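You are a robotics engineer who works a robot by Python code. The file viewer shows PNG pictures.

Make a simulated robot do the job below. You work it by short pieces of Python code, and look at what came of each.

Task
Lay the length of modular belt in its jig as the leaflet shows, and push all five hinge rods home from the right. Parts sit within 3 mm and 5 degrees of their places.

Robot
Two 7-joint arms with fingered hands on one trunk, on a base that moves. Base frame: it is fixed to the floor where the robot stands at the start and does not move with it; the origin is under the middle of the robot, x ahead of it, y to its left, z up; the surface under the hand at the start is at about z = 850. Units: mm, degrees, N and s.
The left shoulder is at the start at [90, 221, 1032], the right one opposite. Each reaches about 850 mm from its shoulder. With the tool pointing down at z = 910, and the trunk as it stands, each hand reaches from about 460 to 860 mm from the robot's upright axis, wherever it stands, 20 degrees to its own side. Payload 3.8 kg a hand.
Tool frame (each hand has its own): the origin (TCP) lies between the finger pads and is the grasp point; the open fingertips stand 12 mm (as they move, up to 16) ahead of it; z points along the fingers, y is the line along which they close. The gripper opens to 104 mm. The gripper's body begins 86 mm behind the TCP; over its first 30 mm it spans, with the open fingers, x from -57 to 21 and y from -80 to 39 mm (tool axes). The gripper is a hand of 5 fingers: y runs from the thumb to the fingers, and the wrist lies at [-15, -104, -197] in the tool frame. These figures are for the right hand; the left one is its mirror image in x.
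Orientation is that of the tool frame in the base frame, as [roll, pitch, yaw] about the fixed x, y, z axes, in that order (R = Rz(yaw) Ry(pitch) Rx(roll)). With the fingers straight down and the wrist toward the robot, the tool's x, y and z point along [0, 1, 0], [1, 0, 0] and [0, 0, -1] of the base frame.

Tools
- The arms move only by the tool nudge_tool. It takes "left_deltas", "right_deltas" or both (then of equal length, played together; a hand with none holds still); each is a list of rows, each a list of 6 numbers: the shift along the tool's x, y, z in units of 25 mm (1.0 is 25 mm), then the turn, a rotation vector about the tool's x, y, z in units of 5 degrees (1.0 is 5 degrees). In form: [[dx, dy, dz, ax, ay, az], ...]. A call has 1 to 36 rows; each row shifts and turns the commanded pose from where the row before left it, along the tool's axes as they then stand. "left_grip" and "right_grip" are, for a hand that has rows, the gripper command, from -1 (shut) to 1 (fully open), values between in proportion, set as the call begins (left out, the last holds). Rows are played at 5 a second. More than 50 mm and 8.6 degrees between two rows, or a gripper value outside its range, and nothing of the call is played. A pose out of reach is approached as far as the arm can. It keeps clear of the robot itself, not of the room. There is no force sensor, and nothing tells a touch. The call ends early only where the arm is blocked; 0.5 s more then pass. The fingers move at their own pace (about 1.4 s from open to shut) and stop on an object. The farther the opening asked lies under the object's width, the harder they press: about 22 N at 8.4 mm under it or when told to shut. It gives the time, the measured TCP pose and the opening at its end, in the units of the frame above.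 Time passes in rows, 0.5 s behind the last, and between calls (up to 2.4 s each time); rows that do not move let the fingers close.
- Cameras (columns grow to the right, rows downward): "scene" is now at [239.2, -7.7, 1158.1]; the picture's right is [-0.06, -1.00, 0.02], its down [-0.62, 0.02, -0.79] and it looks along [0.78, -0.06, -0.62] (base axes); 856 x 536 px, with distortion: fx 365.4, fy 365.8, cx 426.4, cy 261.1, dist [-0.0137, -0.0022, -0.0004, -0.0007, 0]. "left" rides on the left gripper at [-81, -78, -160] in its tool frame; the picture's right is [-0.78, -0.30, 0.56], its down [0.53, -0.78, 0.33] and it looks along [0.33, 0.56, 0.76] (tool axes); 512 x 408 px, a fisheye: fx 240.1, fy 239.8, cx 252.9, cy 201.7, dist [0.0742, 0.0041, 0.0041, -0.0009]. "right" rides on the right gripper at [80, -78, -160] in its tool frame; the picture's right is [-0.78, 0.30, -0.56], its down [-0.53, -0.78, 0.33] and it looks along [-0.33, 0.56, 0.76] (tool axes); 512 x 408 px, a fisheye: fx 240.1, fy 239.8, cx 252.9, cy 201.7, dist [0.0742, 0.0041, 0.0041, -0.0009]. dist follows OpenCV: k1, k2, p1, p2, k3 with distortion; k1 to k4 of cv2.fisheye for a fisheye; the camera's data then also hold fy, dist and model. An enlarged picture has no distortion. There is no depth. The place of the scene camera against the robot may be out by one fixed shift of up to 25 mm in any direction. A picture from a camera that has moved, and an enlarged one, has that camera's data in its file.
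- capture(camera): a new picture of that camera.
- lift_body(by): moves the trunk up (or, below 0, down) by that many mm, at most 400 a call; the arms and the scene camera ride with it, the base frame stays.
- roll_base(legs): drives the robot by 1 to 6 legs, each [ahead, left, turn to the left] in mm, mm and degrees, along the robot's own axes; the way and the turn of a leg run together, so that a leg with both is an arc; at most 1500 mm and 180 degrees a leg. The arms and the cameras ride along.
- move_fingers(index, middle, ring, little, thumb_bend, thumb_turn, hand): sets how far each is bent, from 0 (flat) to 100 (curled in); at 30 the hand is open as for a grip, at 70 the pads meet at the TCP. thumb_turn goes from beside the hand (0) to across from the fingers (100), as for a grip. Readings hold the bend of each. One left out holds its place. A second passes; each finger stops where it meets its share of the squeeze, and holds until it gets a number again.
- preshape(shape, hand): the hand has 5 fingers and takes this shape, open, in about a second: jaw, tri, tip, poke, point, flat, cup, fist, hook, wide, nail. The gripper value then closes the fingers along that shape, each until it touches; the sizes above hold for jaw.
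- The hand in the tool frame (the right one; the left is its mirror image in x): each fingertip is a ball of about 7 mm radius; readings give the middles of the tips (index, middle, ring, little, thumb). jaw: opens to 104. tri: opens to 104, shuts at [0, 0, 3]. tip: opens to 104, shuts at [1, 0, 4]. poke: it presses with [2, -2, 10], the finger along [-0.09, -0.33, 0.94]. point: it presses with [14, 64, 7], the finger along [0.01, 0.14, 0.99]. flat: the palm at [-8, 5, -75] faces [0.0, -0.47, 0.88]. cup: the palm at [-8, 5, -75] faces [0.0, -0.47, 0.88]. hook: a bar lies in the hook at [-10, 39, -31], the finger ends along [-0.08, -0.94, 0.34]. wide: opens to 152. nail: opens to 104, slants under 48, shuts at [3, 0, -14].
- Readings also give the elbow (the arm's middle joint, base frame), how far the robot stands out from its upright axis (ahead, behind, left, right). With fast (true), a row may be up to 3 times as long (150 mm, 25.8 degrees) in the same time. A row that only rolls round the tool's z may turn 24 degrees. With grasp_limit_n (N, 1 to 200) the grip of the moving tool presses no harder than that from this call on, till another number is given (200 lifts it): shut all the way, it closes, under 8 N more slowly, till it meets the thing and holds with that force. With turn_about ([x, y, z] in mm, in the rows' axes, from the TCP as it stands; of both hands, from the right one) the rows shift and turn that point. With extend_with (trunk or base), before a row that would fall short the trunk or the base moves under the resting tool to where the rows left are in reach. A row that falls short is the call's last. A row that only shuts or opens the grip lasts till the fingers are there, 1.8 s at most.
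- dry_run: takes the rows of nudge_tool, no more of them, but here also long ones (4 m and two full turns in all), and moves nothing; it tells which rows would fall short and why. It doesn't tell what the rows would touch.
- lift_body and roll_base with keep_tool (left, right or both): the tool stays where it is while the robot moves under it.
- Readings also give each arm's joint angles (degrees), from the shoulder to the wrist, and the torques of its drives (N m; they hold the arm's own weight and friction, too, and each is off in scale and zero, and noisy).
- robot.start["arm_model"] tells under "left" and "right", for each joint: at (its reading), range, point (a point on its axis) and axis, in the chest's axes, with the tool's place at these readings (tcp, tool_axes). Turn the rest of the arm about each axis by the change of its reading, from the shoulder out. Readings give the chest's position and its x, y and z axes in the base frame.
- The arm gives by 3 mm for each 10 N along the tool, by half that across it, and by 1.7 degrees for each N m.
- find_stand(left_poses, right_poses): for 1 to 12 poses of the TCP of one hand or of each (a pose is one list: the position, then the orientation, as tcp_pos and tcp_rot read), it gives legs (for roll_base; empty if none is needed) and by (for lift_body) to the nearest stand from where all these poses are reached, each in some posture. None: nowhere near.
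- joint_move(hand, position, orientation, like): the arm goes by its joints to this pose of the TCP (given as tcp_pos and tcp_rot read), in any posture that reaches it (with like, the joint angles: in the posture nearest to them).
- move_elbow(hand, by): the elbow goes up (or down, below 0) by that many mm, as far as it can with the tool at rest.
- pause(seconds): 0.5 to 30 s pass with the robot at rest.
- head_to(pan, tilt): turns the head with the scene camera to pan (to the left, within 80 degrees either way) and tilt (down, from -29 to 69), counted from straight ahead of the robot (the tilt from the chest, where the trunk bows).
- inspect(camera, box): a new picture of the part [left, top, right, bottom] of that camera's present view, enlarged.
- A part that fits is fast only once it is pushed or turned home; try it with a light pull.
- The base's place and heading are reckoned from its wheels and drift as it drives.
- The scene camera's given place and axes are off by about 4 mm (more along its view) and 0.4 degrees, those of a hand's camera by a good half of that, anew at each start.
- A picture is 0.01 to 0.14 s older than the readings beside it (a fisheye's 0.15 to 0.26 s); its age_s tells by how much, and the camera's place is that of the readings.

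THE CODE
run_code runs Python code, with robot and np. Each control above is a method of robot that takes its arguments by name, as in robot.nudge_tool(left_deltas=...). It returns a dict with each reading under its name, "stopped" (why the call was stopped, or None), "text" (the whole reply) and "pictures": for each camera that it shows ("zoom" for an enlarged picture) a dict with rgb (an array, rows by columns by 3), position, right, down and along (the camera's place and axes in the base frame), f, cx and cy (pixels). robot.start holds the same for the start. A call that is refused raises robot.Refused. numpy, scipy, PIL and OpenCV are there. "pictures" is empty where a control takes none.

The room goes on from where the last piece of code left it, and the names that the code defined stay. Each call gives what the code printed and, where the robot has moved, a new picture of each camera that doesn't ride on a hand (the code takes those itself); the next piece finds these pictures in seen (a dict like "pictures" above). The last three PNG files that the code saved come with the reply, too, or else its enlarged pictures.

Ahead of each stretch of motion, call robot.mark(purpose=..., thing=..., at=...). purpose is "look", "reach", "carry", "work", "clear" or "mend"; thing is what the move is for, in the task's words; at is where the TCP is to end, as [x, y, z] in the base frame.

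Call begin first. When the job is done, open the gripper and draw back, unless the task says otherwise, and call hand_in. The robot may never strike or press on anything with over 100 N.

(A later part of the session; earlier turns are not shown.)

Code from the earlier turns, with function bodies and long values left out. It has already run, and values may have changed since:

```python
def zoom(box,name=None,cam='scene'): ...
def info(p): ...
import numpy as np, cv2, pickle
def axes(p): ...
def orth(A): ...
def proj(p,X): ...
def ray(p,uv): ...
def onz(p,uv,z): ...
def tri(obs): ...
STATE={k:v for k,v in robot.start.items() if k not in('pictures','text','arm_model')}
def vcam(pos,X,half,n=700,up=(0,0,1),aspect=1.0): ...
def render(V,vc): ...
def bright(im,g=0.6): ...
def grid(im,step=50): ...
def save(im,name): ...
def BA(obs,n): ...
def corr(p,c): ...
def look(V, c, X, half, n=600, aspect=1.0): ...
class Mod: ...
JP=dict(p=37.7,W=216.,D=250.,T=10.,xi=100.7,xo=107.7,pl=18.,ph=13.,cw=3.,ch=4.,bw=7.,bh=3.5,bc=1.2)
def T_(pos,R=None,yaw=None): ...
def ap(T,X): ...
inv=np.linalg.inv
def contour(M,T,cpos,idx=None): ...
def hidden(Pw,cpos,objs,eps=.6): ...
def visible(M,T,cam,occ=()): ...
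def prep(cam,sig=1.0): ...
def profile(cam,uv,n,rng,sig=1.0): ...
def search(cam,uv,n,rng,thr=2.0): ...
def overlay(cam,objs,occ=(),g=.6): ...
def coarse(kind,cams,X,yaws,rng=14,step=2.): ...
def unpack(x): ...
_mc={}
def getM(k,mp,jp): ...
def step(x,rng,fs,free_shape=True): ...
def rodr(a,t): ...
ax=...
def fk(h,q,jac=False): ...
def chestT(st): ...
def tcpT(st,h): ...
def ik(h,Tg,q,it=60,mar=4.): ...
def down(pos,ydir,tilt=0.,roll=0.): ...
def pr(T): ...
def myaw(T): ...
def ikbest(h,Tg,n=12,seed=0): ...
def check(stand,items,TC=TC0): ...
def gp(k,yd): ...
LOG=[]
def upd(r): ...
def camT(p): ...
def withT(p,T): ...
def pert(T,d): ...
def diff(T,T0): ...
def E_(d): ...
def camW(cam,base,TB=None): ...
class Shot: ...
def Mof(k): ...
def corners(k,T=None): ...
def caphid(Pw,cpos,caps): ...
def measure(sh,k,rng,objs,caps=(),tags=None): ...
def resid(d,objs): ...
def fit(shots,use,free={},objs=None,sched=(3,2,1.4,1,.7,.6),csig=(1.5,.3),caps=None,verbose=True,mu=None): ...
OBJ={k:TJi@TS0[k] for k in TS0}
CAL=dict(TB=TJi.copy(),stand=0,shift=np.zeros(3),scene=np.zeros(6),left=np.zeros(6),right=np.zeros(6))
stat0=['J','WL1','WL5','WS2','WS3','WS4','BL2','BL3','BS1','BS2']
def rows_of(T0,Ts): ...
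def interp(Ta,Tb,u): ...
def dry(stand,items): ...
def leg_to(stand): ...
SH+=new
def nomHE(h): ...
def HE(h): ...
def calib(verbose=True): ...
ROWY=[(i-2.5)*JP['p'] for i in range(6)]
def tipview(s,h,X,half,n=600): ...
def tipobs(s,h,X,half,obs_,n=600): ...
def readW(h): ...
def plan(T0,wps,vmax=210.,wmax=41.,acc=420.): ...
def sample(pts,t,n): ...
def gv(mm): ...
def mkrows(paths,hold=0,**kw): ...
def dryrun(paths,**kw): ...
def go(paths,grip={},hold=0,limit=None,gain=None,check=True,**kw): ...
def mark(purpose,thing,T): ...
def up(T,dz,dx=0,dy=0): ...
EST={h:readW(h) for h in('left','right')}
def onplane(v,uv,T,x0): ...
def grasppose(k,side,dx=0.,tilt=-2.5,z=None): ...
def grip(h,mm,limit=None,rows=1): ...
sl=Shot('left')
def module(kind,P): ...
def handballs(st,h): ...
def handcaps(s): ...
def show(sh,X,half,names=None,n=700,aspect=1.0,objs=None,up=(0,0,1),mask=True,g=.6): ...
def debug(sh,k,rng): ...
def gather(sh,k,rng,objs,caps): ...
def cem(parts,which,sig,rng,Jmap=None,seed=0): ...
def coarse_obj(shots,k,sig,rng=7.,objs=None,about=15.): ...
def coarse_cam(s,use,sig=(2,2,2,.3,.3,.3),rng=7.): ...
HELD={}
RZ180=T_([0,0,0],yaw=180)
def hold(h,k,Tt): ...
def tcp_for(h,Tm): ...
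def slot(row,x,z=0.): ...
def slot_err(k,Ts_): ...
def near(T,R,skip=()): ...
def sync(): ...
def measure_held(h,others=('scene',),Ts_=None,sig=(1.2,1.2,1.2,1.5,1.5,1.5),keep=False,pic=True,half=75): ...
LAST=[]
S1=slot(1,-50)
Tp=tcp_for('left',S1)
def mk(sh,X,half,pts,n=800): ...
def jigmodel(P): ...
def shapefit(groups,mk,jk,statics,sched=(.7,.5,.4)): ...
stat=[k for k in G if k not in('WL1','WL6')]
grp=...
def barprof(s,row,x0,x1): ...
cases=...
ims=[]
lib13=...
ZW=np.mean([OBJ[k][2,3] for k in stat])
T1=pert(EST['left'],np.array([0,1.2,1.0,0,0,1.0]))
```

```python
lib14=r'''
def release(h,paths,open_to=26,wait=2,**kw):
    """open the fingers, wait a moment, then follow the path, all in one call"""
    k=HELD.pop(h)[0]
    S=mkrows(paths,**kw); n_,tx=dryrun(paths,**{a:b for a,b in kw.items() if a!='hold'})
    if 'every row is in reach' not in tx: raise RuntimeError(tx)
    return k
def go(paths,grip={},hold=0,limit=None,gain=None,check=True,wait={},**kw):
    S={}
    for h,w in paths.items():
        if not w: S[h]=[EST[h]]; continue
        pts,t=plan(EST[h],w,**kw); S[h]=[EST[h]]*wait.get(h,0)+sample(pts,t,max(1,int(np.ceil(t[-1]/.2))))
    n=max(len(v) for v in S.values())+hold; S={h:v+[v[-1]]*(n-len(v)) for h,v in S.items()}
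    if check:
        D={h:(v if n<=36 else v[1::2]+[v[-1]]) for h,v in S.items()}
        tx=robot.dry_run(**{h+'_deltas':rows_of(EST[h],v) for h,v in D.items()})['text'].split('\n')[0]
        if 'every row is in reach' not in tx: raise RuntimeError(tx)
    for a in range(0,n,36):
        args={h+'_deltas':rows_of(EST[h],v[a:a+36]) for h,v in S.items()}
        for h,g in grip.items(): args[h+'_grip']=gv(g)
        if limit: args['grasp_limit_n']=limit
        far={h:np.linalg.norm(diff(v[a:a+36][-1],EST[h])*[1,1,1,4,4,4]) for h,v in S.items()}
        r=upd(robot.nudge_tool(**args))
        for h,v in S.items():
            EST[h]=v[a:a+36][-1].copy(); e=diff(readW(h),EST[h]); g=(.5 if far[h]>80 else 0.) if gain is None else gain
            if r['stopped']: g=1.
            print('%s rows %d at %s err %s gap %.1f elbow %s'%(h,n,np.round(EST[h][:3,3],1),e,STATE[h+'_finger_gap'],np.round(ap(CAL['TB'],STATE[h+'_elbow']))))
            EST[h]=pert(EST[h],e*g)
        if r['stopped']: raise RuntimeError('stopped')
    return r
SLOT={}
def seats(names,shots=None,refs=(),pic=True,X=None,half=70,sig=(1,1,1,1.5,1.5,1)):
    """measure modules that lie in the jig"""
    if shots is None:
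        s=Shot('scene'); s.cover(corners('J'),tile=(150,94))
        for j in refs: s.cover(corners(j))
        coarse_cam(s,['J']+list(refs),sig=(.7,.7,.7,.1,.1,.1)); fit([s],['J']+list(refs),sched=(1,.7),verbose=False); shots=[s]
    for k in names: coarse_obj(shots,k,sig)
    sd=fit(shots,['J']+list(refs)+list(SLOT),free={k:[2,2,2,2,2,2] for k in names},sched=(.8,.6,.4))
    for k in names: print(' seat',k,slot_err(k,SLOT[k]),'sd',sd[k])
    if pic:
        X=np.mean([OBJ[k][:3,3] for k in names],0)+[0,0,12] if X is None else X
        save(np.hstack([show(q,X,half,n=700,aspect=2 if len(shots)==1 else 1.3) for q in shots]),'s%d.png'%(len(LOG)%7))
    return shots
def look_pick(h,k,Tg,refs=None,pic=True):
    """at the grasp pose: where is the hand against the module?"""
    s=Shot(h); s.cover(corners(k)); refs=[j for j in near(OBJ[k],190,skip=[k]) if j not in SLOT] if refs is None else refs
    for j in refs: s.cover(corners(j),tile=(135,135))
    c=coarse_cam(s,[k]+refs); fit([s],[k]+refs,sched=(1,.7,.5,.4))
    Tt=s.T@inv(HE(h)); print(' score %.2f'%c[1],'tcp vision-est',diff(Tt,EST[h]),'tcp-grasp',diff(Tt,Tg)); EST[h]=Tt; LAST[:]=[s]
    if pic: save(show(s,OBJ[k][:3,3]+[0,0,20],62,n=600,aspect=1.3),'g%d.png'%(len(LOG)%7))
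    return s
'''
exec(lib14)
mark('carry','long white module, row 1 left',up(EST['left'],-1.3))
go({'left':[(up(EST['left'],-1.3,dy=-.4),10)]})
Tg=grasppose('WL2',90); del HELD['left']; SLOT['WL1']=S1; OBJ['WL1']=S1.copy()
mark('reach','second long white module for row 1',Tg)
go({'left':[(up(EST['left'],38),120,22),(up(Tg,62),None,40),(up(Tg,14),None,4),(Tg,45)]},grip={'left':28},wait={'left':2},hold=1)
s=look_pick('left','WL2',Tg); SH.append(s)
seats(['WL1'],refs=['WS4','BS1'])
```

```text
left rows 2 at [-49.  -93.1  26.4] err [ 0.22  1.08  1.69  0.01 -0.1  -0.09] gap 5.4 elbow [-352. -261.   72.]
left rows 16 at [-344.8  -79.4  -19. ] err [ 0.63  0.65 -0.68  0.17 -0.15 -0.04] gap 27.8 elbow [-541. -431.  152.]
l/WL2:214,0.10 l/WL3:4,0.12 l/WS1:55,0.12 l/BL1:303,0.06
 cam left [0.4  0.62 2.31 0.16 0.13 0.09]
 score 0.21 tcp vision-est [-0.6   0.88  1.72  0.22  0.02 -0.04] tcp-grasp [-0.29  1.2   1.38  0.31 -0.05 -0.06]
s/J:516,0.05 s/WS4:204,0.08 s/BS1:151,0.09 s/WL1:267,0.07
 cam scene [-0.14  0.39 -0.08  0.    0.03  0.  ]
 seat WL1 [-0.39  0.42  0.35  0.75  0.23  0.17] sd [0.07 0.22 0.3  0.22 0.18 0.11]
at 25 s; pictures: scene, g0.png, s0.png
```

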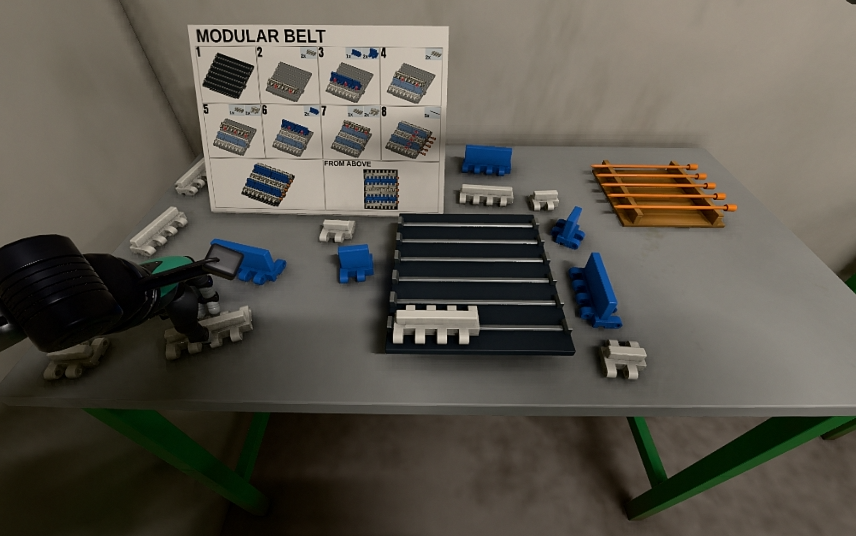

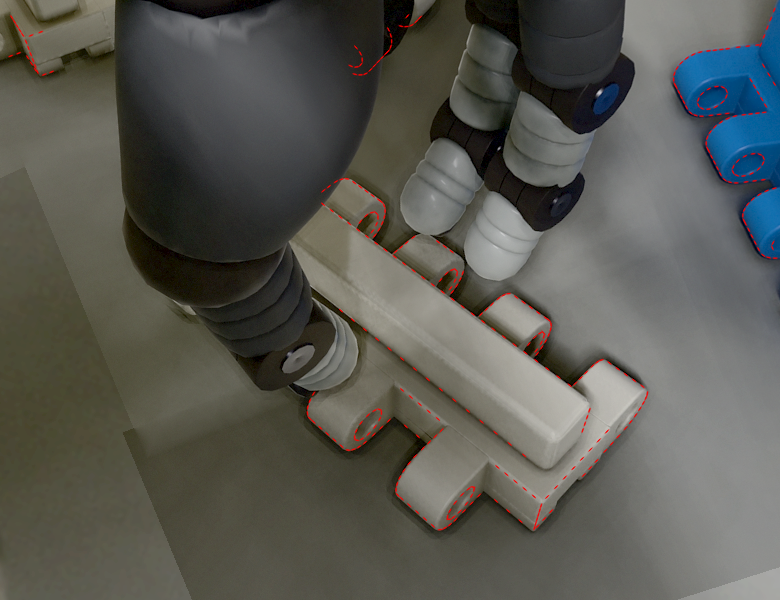

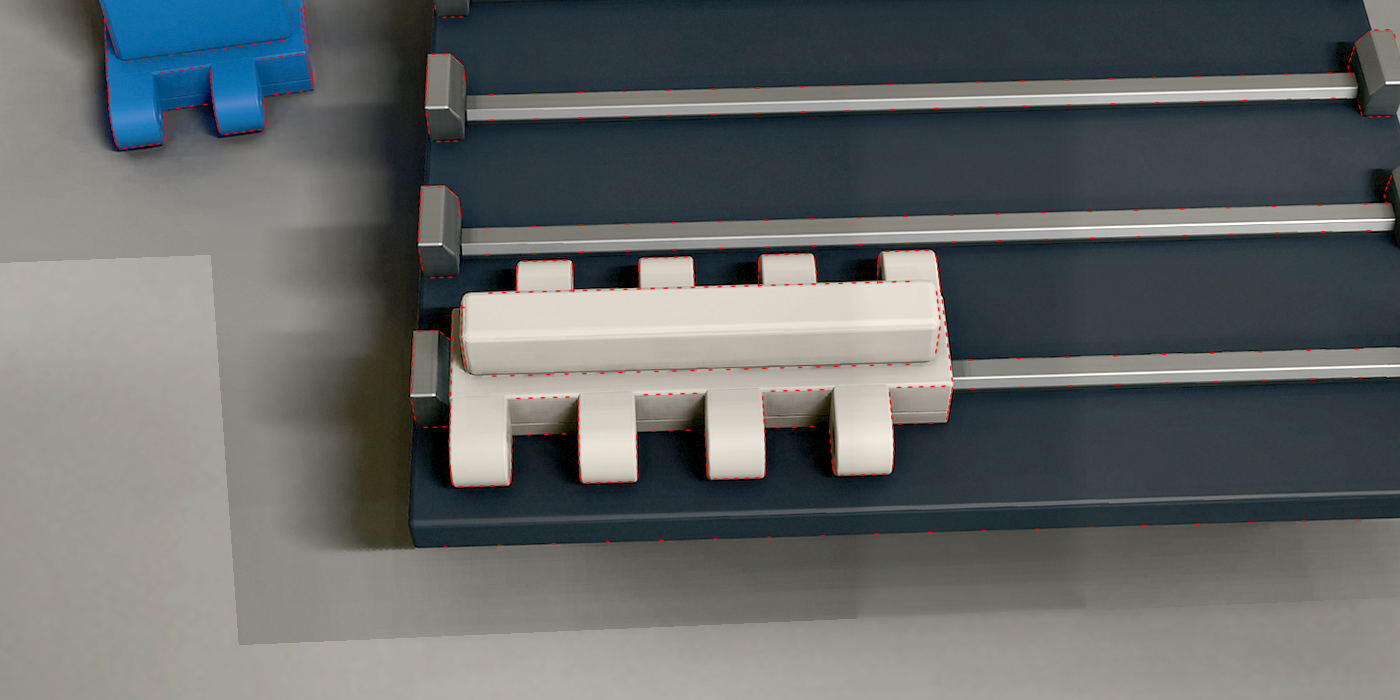

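```python
lib15=r'''
ZS=0.3
def close_on(h,k,Tg,limit=12):
    e=diff(Tg,EST[h])
    if np.linalg.norm(e[:3])>.9: go({h:[(Tg,15)]},grip={h:0},limit=limit,hold=4,check=False)
    else: grip(h,0,limit=limit,rows=2)
    T=EST[h]; OBJ[k]=pert(OBJ[k],np.r_[T[:3,1]*(-.8-(OBJ[k][:3,3]-T[:3,3])@T[:3,1]+0)*[1,1,0],0,0,0]); hold(h,k,T)
    print('gap',STATE[h+'_finger_gap'],STATE[h+'_bend'],HELD[h][1][:3,3])
def carry(h,Ts_,via=(),lift=35,over=30,hover=16.5,**kw):
    Tp=tcp_for(h,Ts_)
    return [(up(EST[h],lift),120,20)]+list(via)+[(up(Tp,hover+over),None,25),(up(Tp,hover+6),None,3),(up(Tp,hover),45)]
def lower(h,Ts_,z,v=30,zc=None,hold_=1):
    Tp=tcp_for(h,Ts_); z0=OBJ[HELD[h][0]][2,3]
    zc=max(z+1.,z0-3) if zc is None else zc
    return go({h:[(up(Tp,zc),v*.7,1.),(up(Tp,z),v)]},hold=hold_)
'''
exec(lib15)
close_on('left','WL2',Tg)
S2=slot(1,49.8); Tp=tcp_for('left',S2)
mark('carry','long white module, row 1 right',Tp)
go({'left':carry('left',S2,via=[interp(up(EST['left'],110),up(Tp,55),.25)],lift=45)},hold=1)
measure_held('left',Ts_=S2,keep=True,sig=(1.5,1.5,1.5,2,2,2.5))
```

```text
left rows 6 at [-344.8  -79.4  -19. ] err [ 0.7  -0.52 -1.28 -0.37 -0.15 -0.04] gap 11.2 elbow [-541. -428.  149.]
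gap 11.2 [70.0, 70.0, 98.0, 99.0, 62.0, 100.0] [ 0.   -0.8  25.79]
left rows 16 at [ 49.8 -95.3  42.3] err [-0.35  0.51 -0.35 -0.29 -0.2  -0.01] gap 5.5 elbow [-293. -182.  205.]
l/J:276,0.06 l/WL1:138,0.11 l/WS4:6,0.15 l/BL3:305,0.11 l/WL2:216,0.06 s/J:73,0.07 s/WL1:270,0.08 s/WS4:204,0.08 s/BL3:49,0.18 s/WL2:215,0.08
 cam left [ 0.24 -0.14 -0.22 -0.06 -0.03  0.01]
 cam scene [-0.54  0.32 -0.65  0.04 -0.03 -0.02]
scores 0.25 0.15 tcp vision-est [-0.21 -0.35 -1.32 -0.13 -0.09 -0.04] 
 slip in hand [-0.18 -5.05 -0.68 -0.8  -0.59  1.89] sd [0.05 0.08 0.12 0.18 0.13 0.07]
 module - slot [-0.13 -5.3  15.48  0.54 -0.7  -1.95]
at 31 s; pictures: scene, p2.png
```

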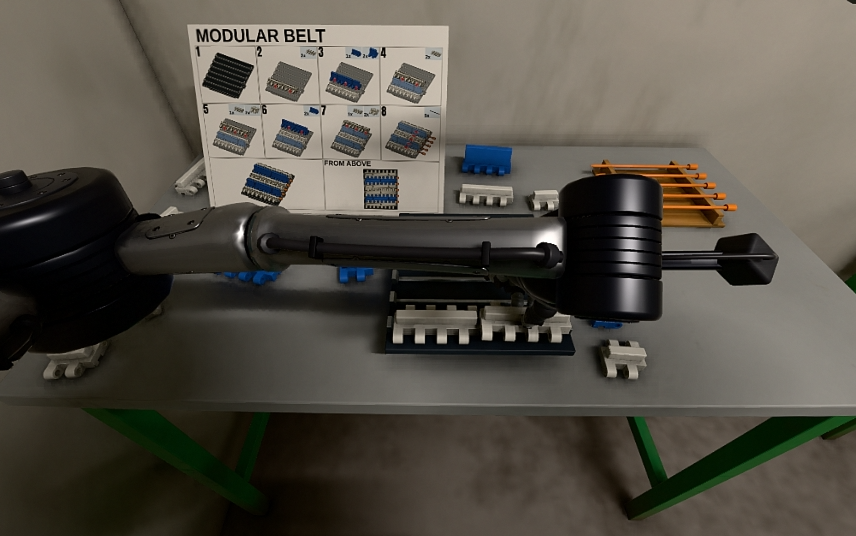

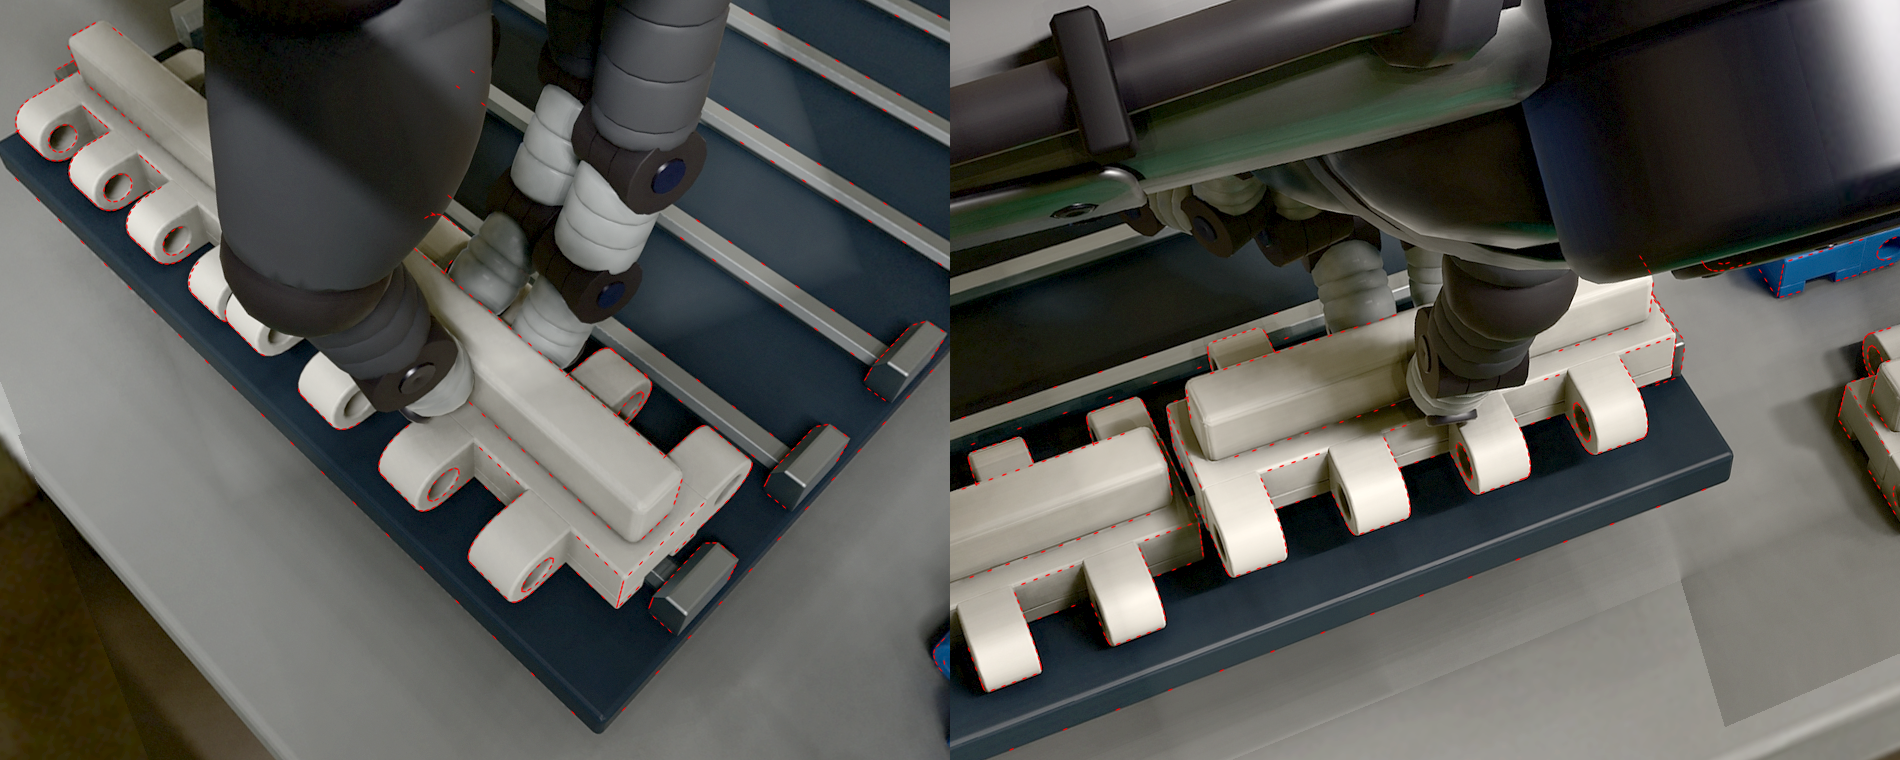

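```python
print(STATE['left_fingertips'],STATE['left_bend'],HELD['left'][1][:3,3])
lower('left',S2,4.8,zc=13.5)
measure_held('left',Ts_=S2)
```

```text
[[-8.9, 5.0, 3.1], [8.4, 5.2, 4.5], [25.2, -5.2, -65.1], [36.7, -6.6, -69.7], [0.8, -16.1, 2.4]] [70.0, 70.0, 100.0, 100.0, 63.0, 100.0] [-0.18 -5.85 25.11]
left rows 6 at [ 49.7 -89.9  30.1] err [ 1.32  0.33  0.27  0.01 -0.12 -0.02] gap 5.4 elbow [-287. -184.  197.]
l/J:275,0.06 l/WL1:145,0.14 l/BL3:284,0.11 l/WS3:71,0.42 l/WL2:206,0.09 s/J:74,0.06 s/WL1:269,0.08 s/WS4:207,0.08 s/BL3:40,0.11 s/WS3:138,0.09 s/WL2:221,0.07
 cam left [-0.23 -0.16  0.86 -0.01 -0.15  0.05]
 cam scene [-0.09  0.28 -0.41  0.03  0.02  0.01]
scores 0.26 0.28 tcp vision-est [-0.36  0.    0.41 -0.01 -0.2   0.08] 
 slip in hand [ 0.08  0.11  0.04 -1.64  0.49 -2.99] sd [0.04 0.07 0.1  0.18 0.12 0.06]
 module - slot [-0.34  0.11  5.17  1.64  0.27  3.07]
at 33 s; pictures: scene, p3.png
```

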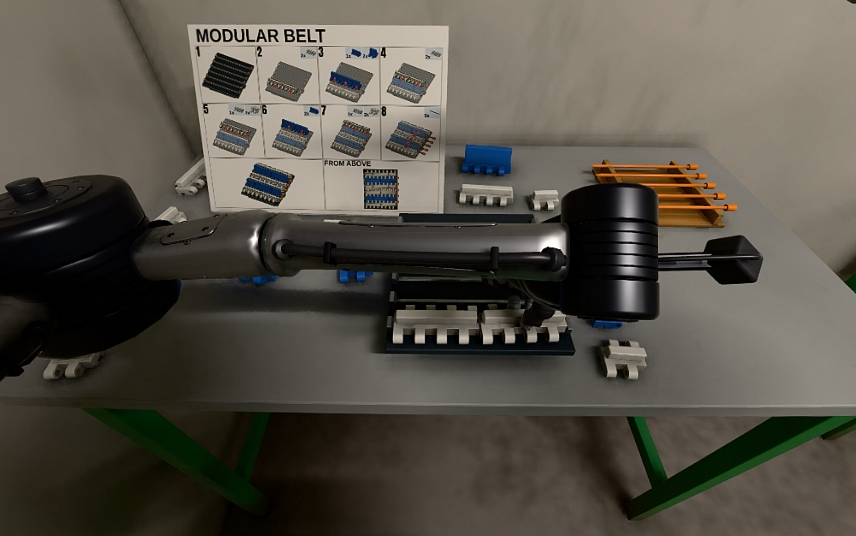

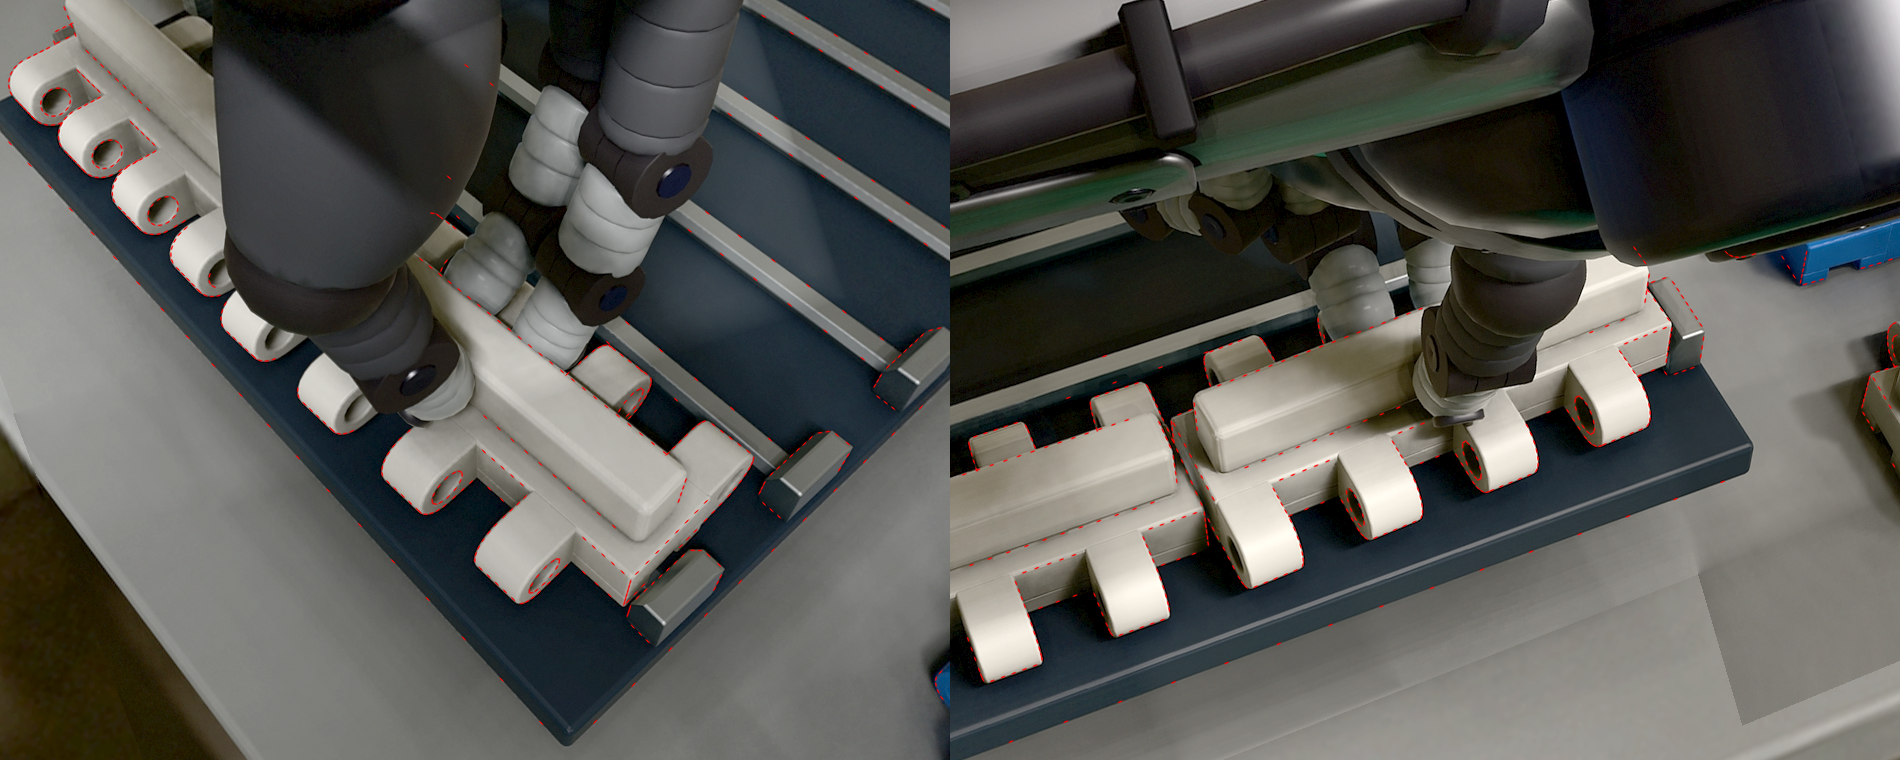

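```python
for l in LOG[5:]:
    t=np.array(l['left_fingertips']); print(l['time_s'],l['left_finger_gap'],l['left_bend'],t[[0,1,4]].ravel())
a=LAST[0]; b=SH[-1]
def tv(s):
    T=s.T@inv(HE('left')); return bright(s.view(ap(T,[0,-3,5]),32,900,up=-T[:3,2])['rgb'])
save(np.hstack([tv(b),tv(a)]),'a.png')
```

```text
10.6 27.6 [59.0, 59.0, 95.0, 96.0, 59.0, 100.0] [ -9.6  20.9   3.9   9.3  21.    4.6   0.2 -22.1   2.6]
11.7 27.6 [59.0, 59.0, 95.0, 96.0, 59.0, 100.0] [ -9.6  20.9   3.9   9.3  21.    4.6   0.2 -22.1   2.6]
13.0 7.6 [67.0, 67.0, 96.0, 97.0, 66.0, 100.0] [ -8.   10.    4.2   8.5  10.4   3.6   0.1 -11.4   3.2]
16.7 6.2 [67.0, 68.0, 100.0, 100.0, 67.0, 100.0] [ -8.    9.9   4.2   8.5  10.4   3.6   0.1 -11.4   3.2]
17.8 6.2 [67.0, 68.0, 100.0, 100.0, 67.0, 100.0] [ -8.    9.9   4.2   8.5  10.4   3.6   0.1 -11.4   3.2]
18.7 5.7 [67.0, 67.0, 100.0, 100.0, 67.0, 100.0] [ -8.8  10.4   3.8   8.5  10.4   3.6   0.8 -11.6   3.3]
20.4 5.4 [67.0, 68.0, 100.0, 100.0, 67.0, 100.0] [ -8.8  10.4   3.8   8.5  10.4   3.6   0.8 -11.6   3.3]
21.0 5.4 [67.0, 68.0, 100.0, 100.0, 67.0, 100.0] [ -8.8  10.4   3.8   8.5  10.4   3.6   0.2 -11.7   3.1]
25.3 27.8 [59.0, 59.0, 95.0, 96.0, 59.0, 100.0] [ -8.6  20.6   4.    8.7  21.5   3.7   0.4 -21.6   2.8]
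27.0 11.2 [70.0, 70.0, 98.0, 99.0, 62.0, 100.0] [ -7.2   7.    2.4   8.9   8.2   3.3   0.  -16.2   1.7]
31.0 5.5 [70.0, 70.0, 100.0, 100.0, 63.0, 100.0] [ -8.9   5.    3.1   8.4   5.2   4.5   0.8 -16.1   2.4]
32.6 5.4 [70.0, 71.0, 100.0, 100.0, 63.0, 100.0] [ -8.4   5.2   3.6   9.5   4.9   2.7  -1.  -16.3   3.5]
at 33 s; pictures: a.png
```

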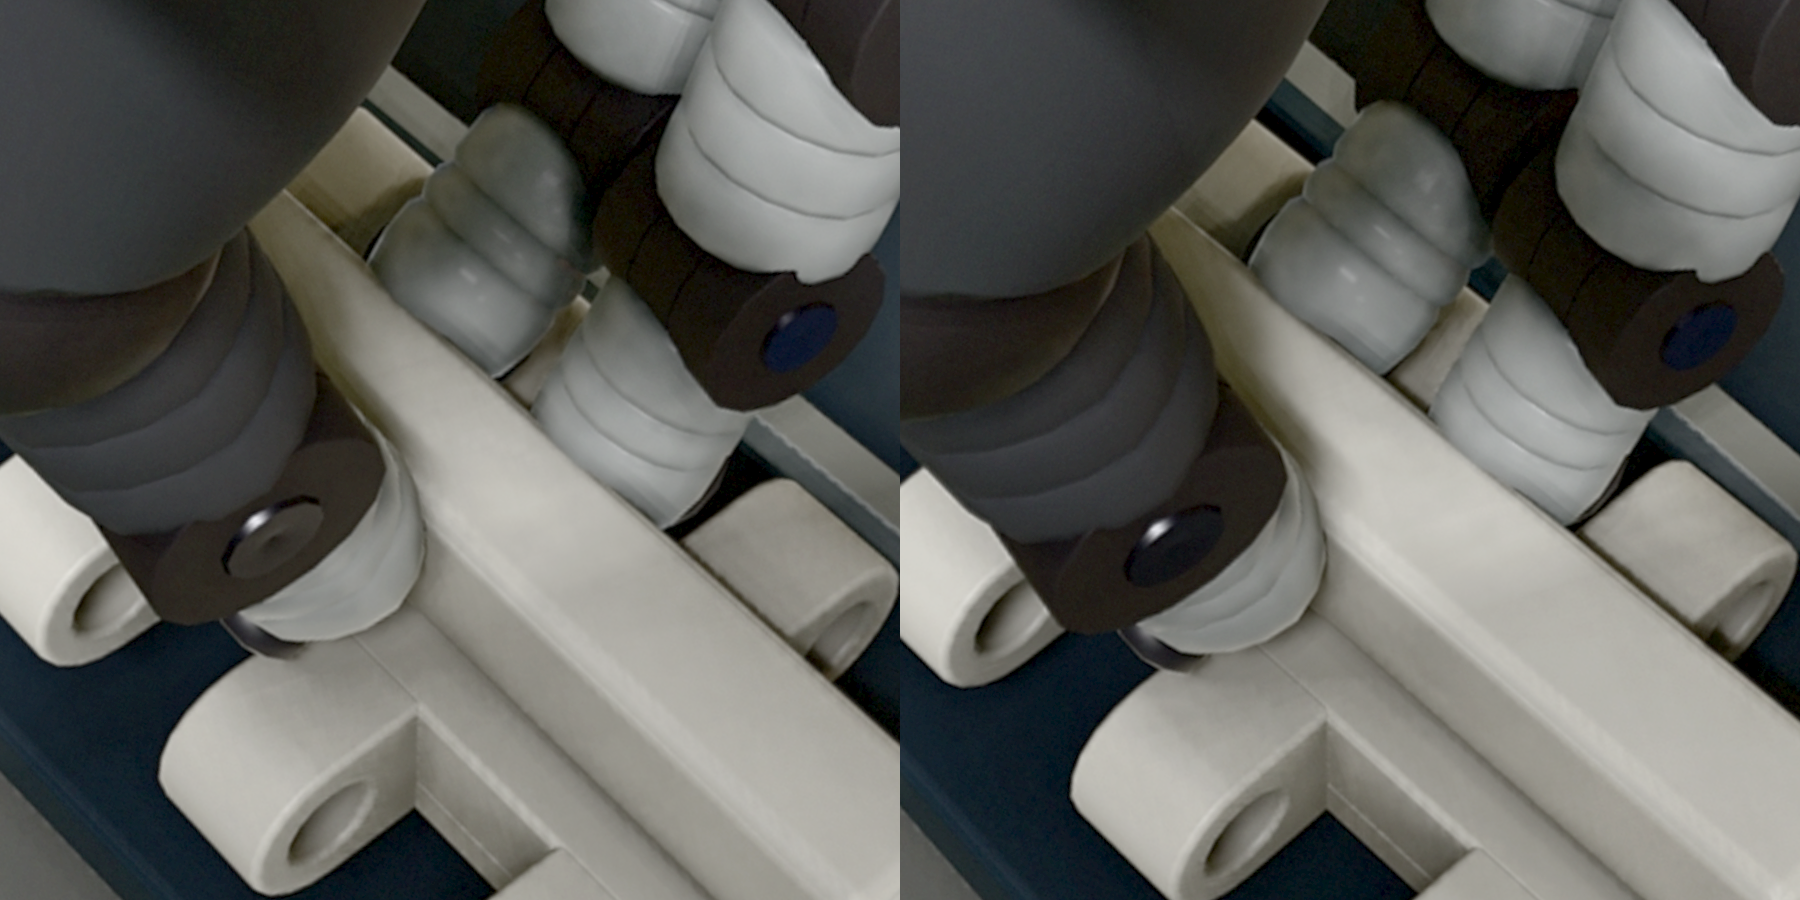

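```python
Tp=tcp_for('left',S2)
go({'left':[(up(Tp,4.4),30)]},hold=1)
measure_held('left',Ts_=S2,others=())
print(STATE['left_bend'])
```

```text
left rows 5 at [ 49.8 -89.3  29.6] err [ 0.68 -0.17  0.38  0.17  0.43 -0.22] gap 5.4 elbow [-294. -183.  199.]
l/J:271,0.05 l/WL1:165,0.11 l/BL3:254,0.09 l/WL2:207,0.06
 cam left [ 1.49 -0.76 -0.58  0.33  0.25  0.33]
scores 0.27 0.34 tcp vision-est [ 0.23 -0.29  0.22  0.38  0.36  0.28] 
 slip in hand [-0.13 -0.05 -0.12  0.14 -0.32  0.09] sd [0.1  0.1  0.2  0.22 0.19 0.08]
 module - slot [ 0.23 -0.18  4.7   0.23  0.04  0.19]
[70.0, 71.0, 100.0, 100.0, 63.0, 100.0]
at 34 s; pictures: scene, p4.png
```

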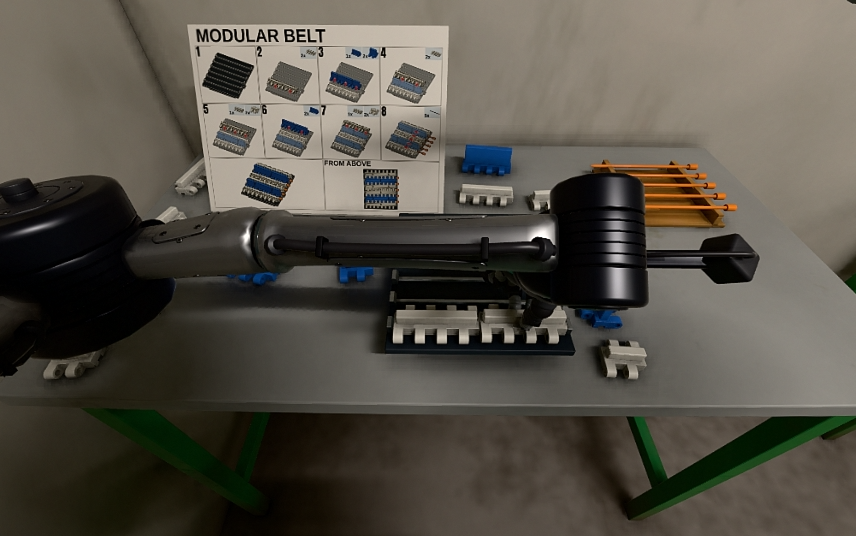

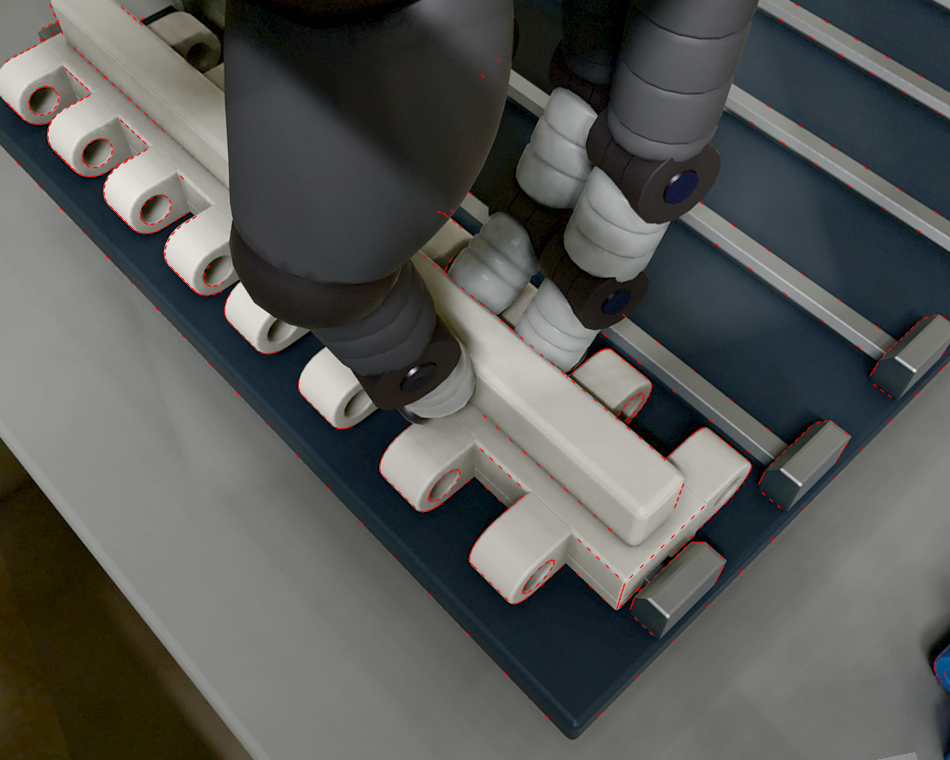

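```python
Tp=tcp_for('left',S2)
go({'left':[(up(Tp,0.4),20)]},hold=1)
measure_held('left',Ts_=S2,others=())
```

```text
left rows 4 at [ 49.8 -89.3  25.5] err [ 0.02  0.1  -0.21 -0.08  0.11 -0.31] gap 5.4 elbow [-293. -184.  195.]
l/J:268,0.05 l/WL1:165,0.12 l/BL3:253,0.10 l/WL2:219,0.06
 cam left [-0.2  -0.15  0.72  0.04  0.08 -0.16]
scores 0.29 0.35 tcp vision-est [-0.19  0.12  0.31  0.02  0.07 -0.19] 
 slip in hand [ 0.12 -0.05 -0.05  0.14 -0.18  0.05] sd [0.1  0.1  0.2  0.22 0.18 0.08]
 module - slot [-0.36  0.08  0.76 -0.13 -0.1  -0.24]
at 35 s; pictures: scene, p5.png
```

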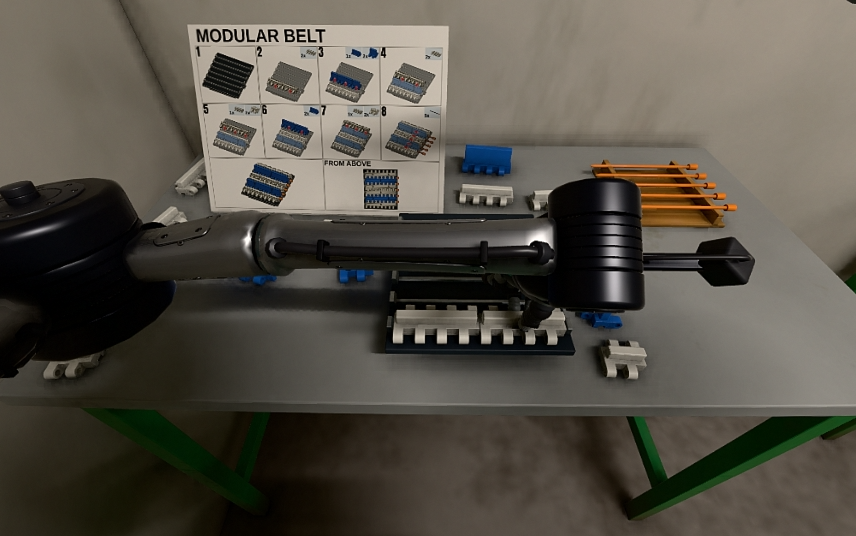

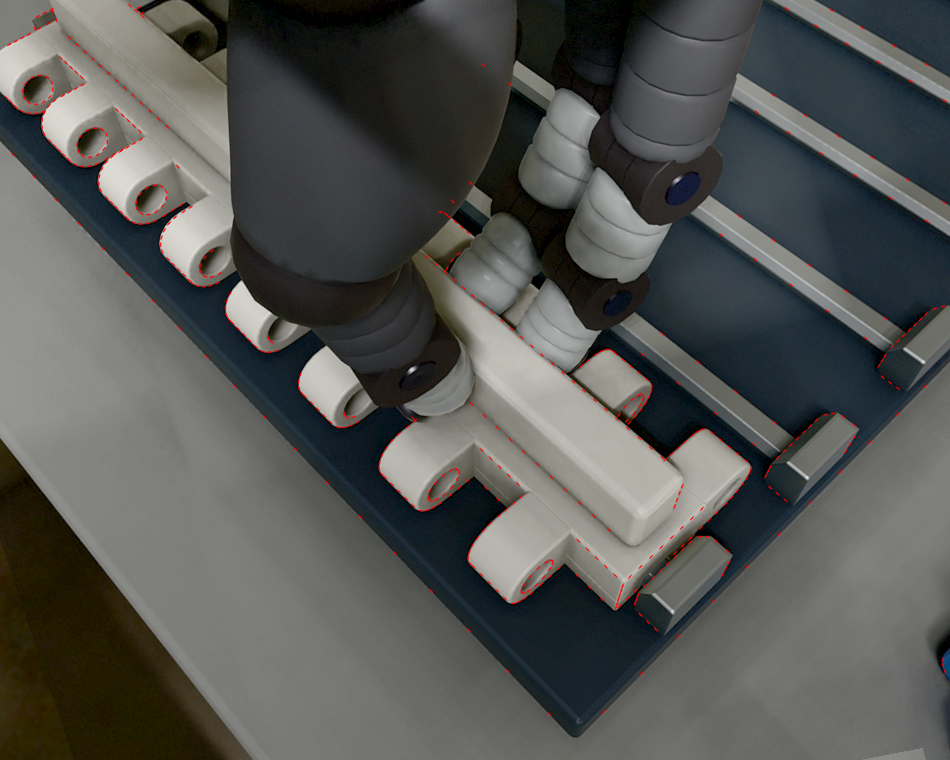

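```python
def leave(h,S_):
    k=HELD.pop(h)[0]; SLOT[k]=S_; T=OBJ[k]; OBJ[k]=T_([T[0,3],T[1,3],ZS],yaw=0); return k
leave('left',S2)
Tg=grasppose('BS1',90,z=34)
mark('reach','short blue module for row 2',Tg)
go({'left':[(up(EST['left'],36),120,22),(up(Tg,75),None,30),(up(Tg,14),None,4),(Tg,50)]},grip={'left':28},wait={'left':2},hold=1,limit=200)
s=look_pick('left','BS1',Tg,refs=['J','WS2']); SH.append(s)
seats(['WL1','WL2'],refs=['WS4','BL3'],sig=(.5,.5,.5,.5,.5,.5))
```

```text
left rows 15 at [-170.    37.8  -11. ] err [ 1.97 -0.37 -1.09 -0.38 -0.16 -0.14] gap 29.7 elbow [-447. -246.  194.]
l/BS1:125,0.15 l/J:264,0.03 l/WS2:41,0.07
 cam left [ 0.06 -0.28  0.8  -0.1  -0.01 -0.09]
 score 0.33 tcp vision-est [-0.55 -0.15 -0.81 -0.29 -0.08 -0.09] tcp-grasp [ 0.44 -0.33 -1.35 -0.48 -0.16 -0.16]
s/J:481,0.03 s/WS4:206,0.08 s/BL3:302,0.08 s/WL1:268,0.07 s/WL2:310,0.06
 cam scene [-0.11  0.41 -0.26  0.    0.01  0.01]
 seat WL1 [-0.45  0.55  0.18  0.76  0.27  0.23] sd [0.06 0.22 0.3  0.22 0.17 0.1 ]
 seat WL2 [-0.34  0.03  0.84  0.47  0.27  0.21] sd [0.13 0.24 0.33 0.19 0.15 0.08]
at 39 s; pictures: scene, g6.png, s6.png
```

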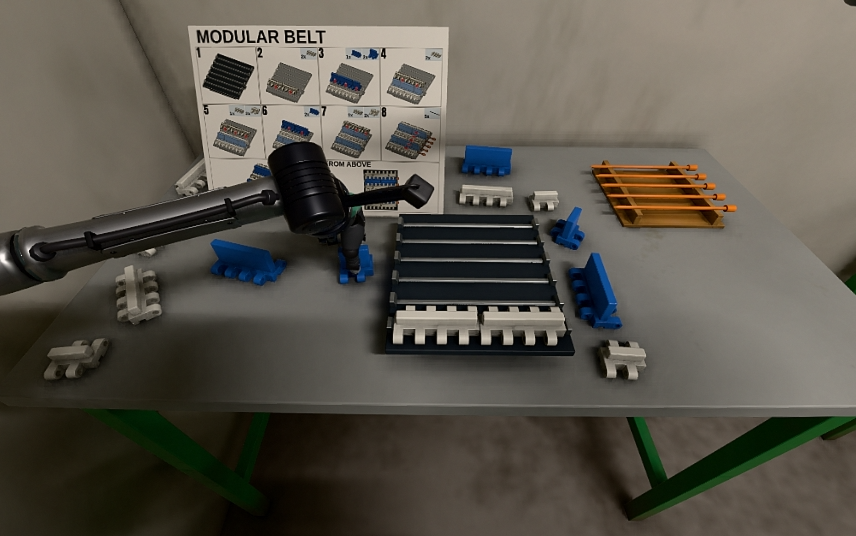

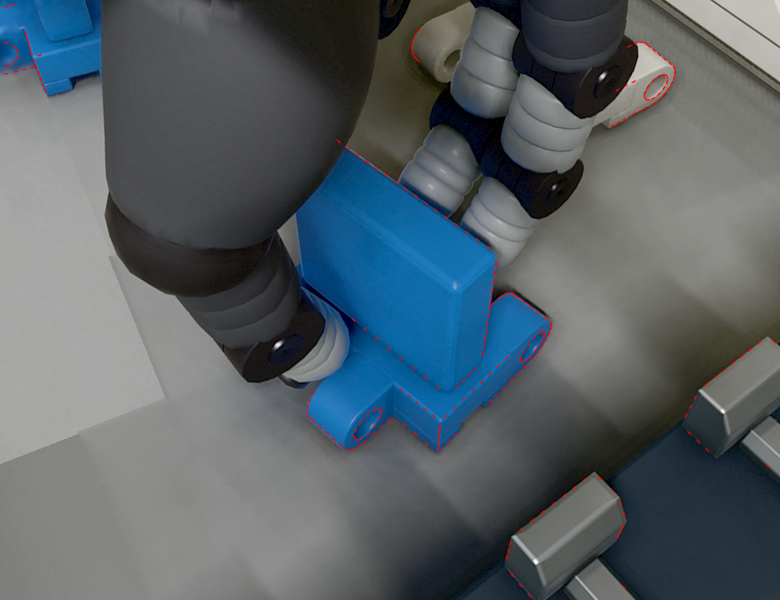

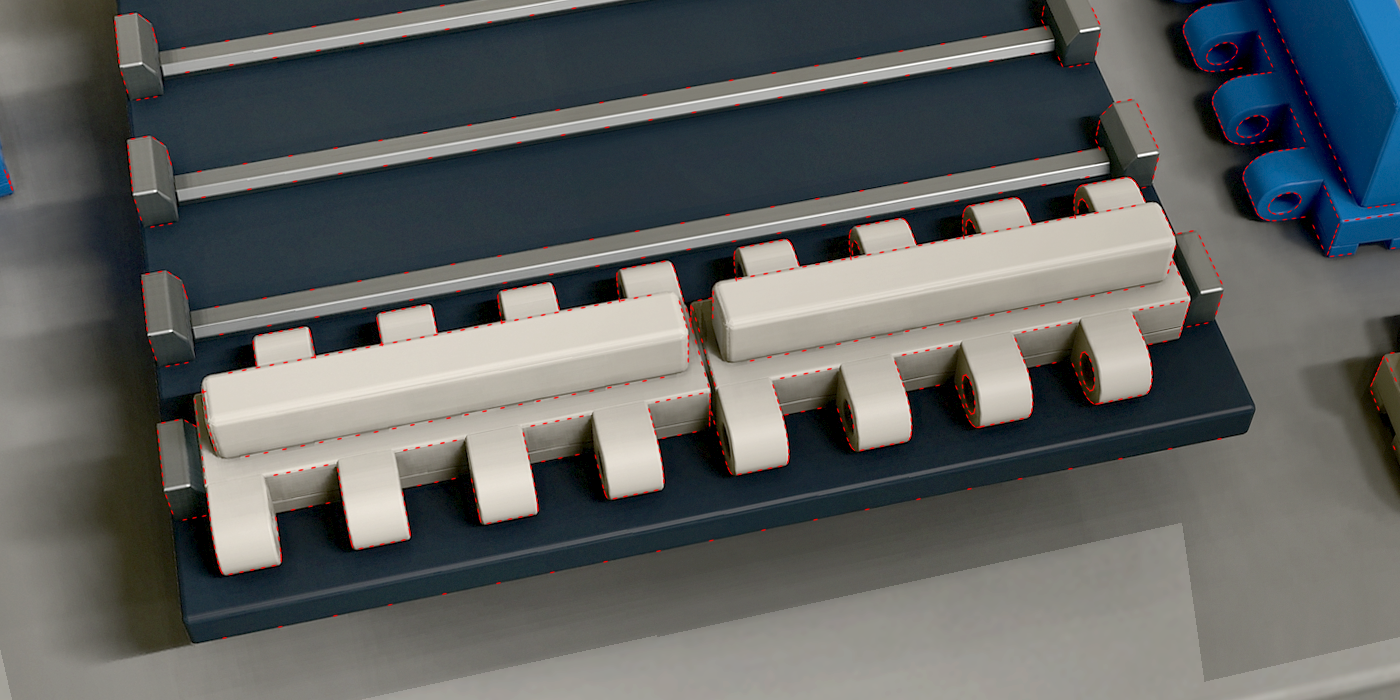

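```python
def flat(names):
    for k in names: T=OBJ[k]; OBJ[k]=T_([T[0,3],np.clip(T[1,3],SLOT[k][1,3]-.3,SLOT[k][1,3]+.3),ZS],yaw=0)
flat(['WL1','WL2'])
def inhand(h,k,sig=(1.5,2.5,1.,2,2,2),pic=True,refs=()):
    """pose of the held module from the hand's own camera"""
    s=Shot(h); s.T=EST[h]@HE(h); s.T0=s.T.copy(); s.cover(corners(k)); T0=OBJ[k].copy()
    c=coarse_obj([s],k,sig,about=15 if k[0]=='W' else 25); sd=fit([s],[k],free={k:[3,3,3,4,4,4]},sched=(1,.7,.5,.4),csig=(.01,.001))
    hold(h,k,EST[h]); print(' score %.2f moved'%c[1],diff(OBJ[k],T0),'in hand',HELD[h][1][:3,3],STATE[h+'_bend'])
    if pic: save(show(s,OBJ[k][:3,3]+[0,0,20],62,n=600,aspect=1.3),'h%d.png'%(len(LOG)%7))
grip('left',0,limit=200)
inhand('left','BS1')
```

```text
t 40.7 gap 7.4 [68.0, 69.0, 99.0, 100.0, 66.0, 100.0] [[-8.0, 10.3, 4.9], [8.7, 9.1, 3.6], [24.5, -7.3, -60.8], [36.7, -8.8, -67.3], [0.4, -11.4, 2.1]]
l/BS1:147,0.10
 cam left [-0.  0. -0. -0. -0. -0.]
 score 0.22 moved [ 0.61 -1.88  1.44 -0.76  0.13  1.75] in hand [ 0.11 -2.64 31.13] [68.0, 69.0, 99.0, 100.0, 66.0, 100.0]
at 41 s; pictures: scene, h0.png
```

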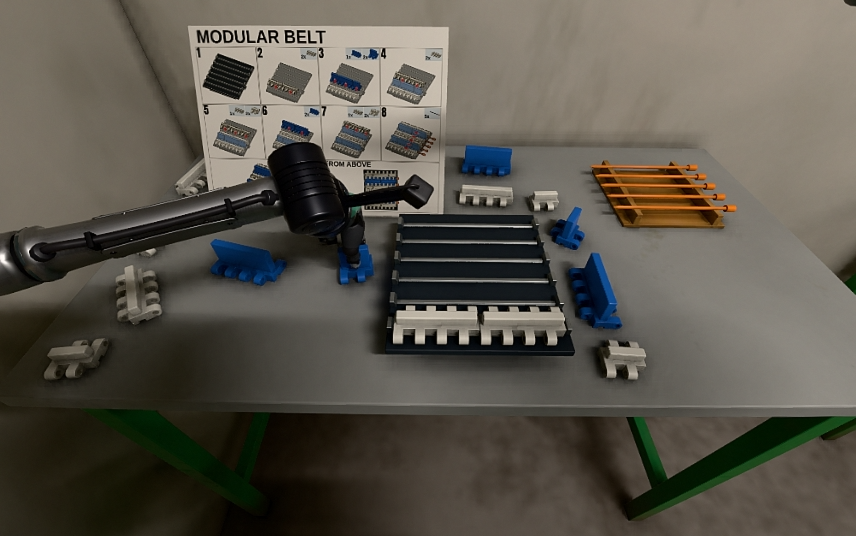

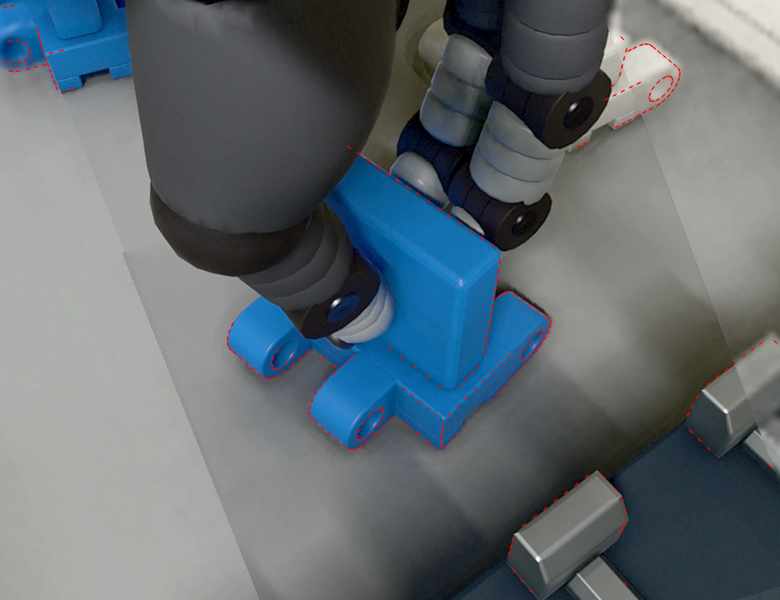

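```python
S3=slot(2,-75.3); Tp=tcp_for('left',S3)
mark('carry','short blue module, row 2 left',Tp)
go({'left':carry('left',S3,via=[],lift=92,over=28,hover=17)},hold=1)
measure_held('left',Ts_=S3,keep=True,sig=(1.5,1.5,1.5,2,2,2.5),half=60); print(STATE['left_bend'])
```

```text
left rows 11 at [-75.3 -55.8  48.2] err [1.51 1.06 0.22 0.07 0.12 0.11] gap 6.8 elbow [-418. -226.  210.]
l/J:394,0.09 l/WL1:340,0.09 l/WL2:343,0.14 l/BL3:293,0.26 l/WS4:90,0.19 l/BS1:137,0.07 s/J:272,0.05 s/WL1:265,0.10 s/WL2:300,0.14 s/BL1:214,0.10 s/BL3:305,0.07 s/WS4:202,0.08 s/BS1:120,0.11
 cam left [ 0.51 -0.72  0.27  0.07  0.04 -0.14]
 cam scene [-0.41  0.16 -0.6   0.06  0.   -0.02]
scores 0.29 0.36 tcp vision-est [-0.26  0.2   0.17  0.08  0.1  -0.15] 
 slip in hand [ 1.02  0.06  1.37  0.63  0.48 -0.28] sd [0.06 0.1  0.16 0.19 0.12 0.11]
 module - slot [-0.6   0.95 15.91 -0.5   0.65  0.21]
[68.0, 69.0, 100.0, 100.0, 66.0, 100.0]
at 43 s; pictures: scene, p1.png
```

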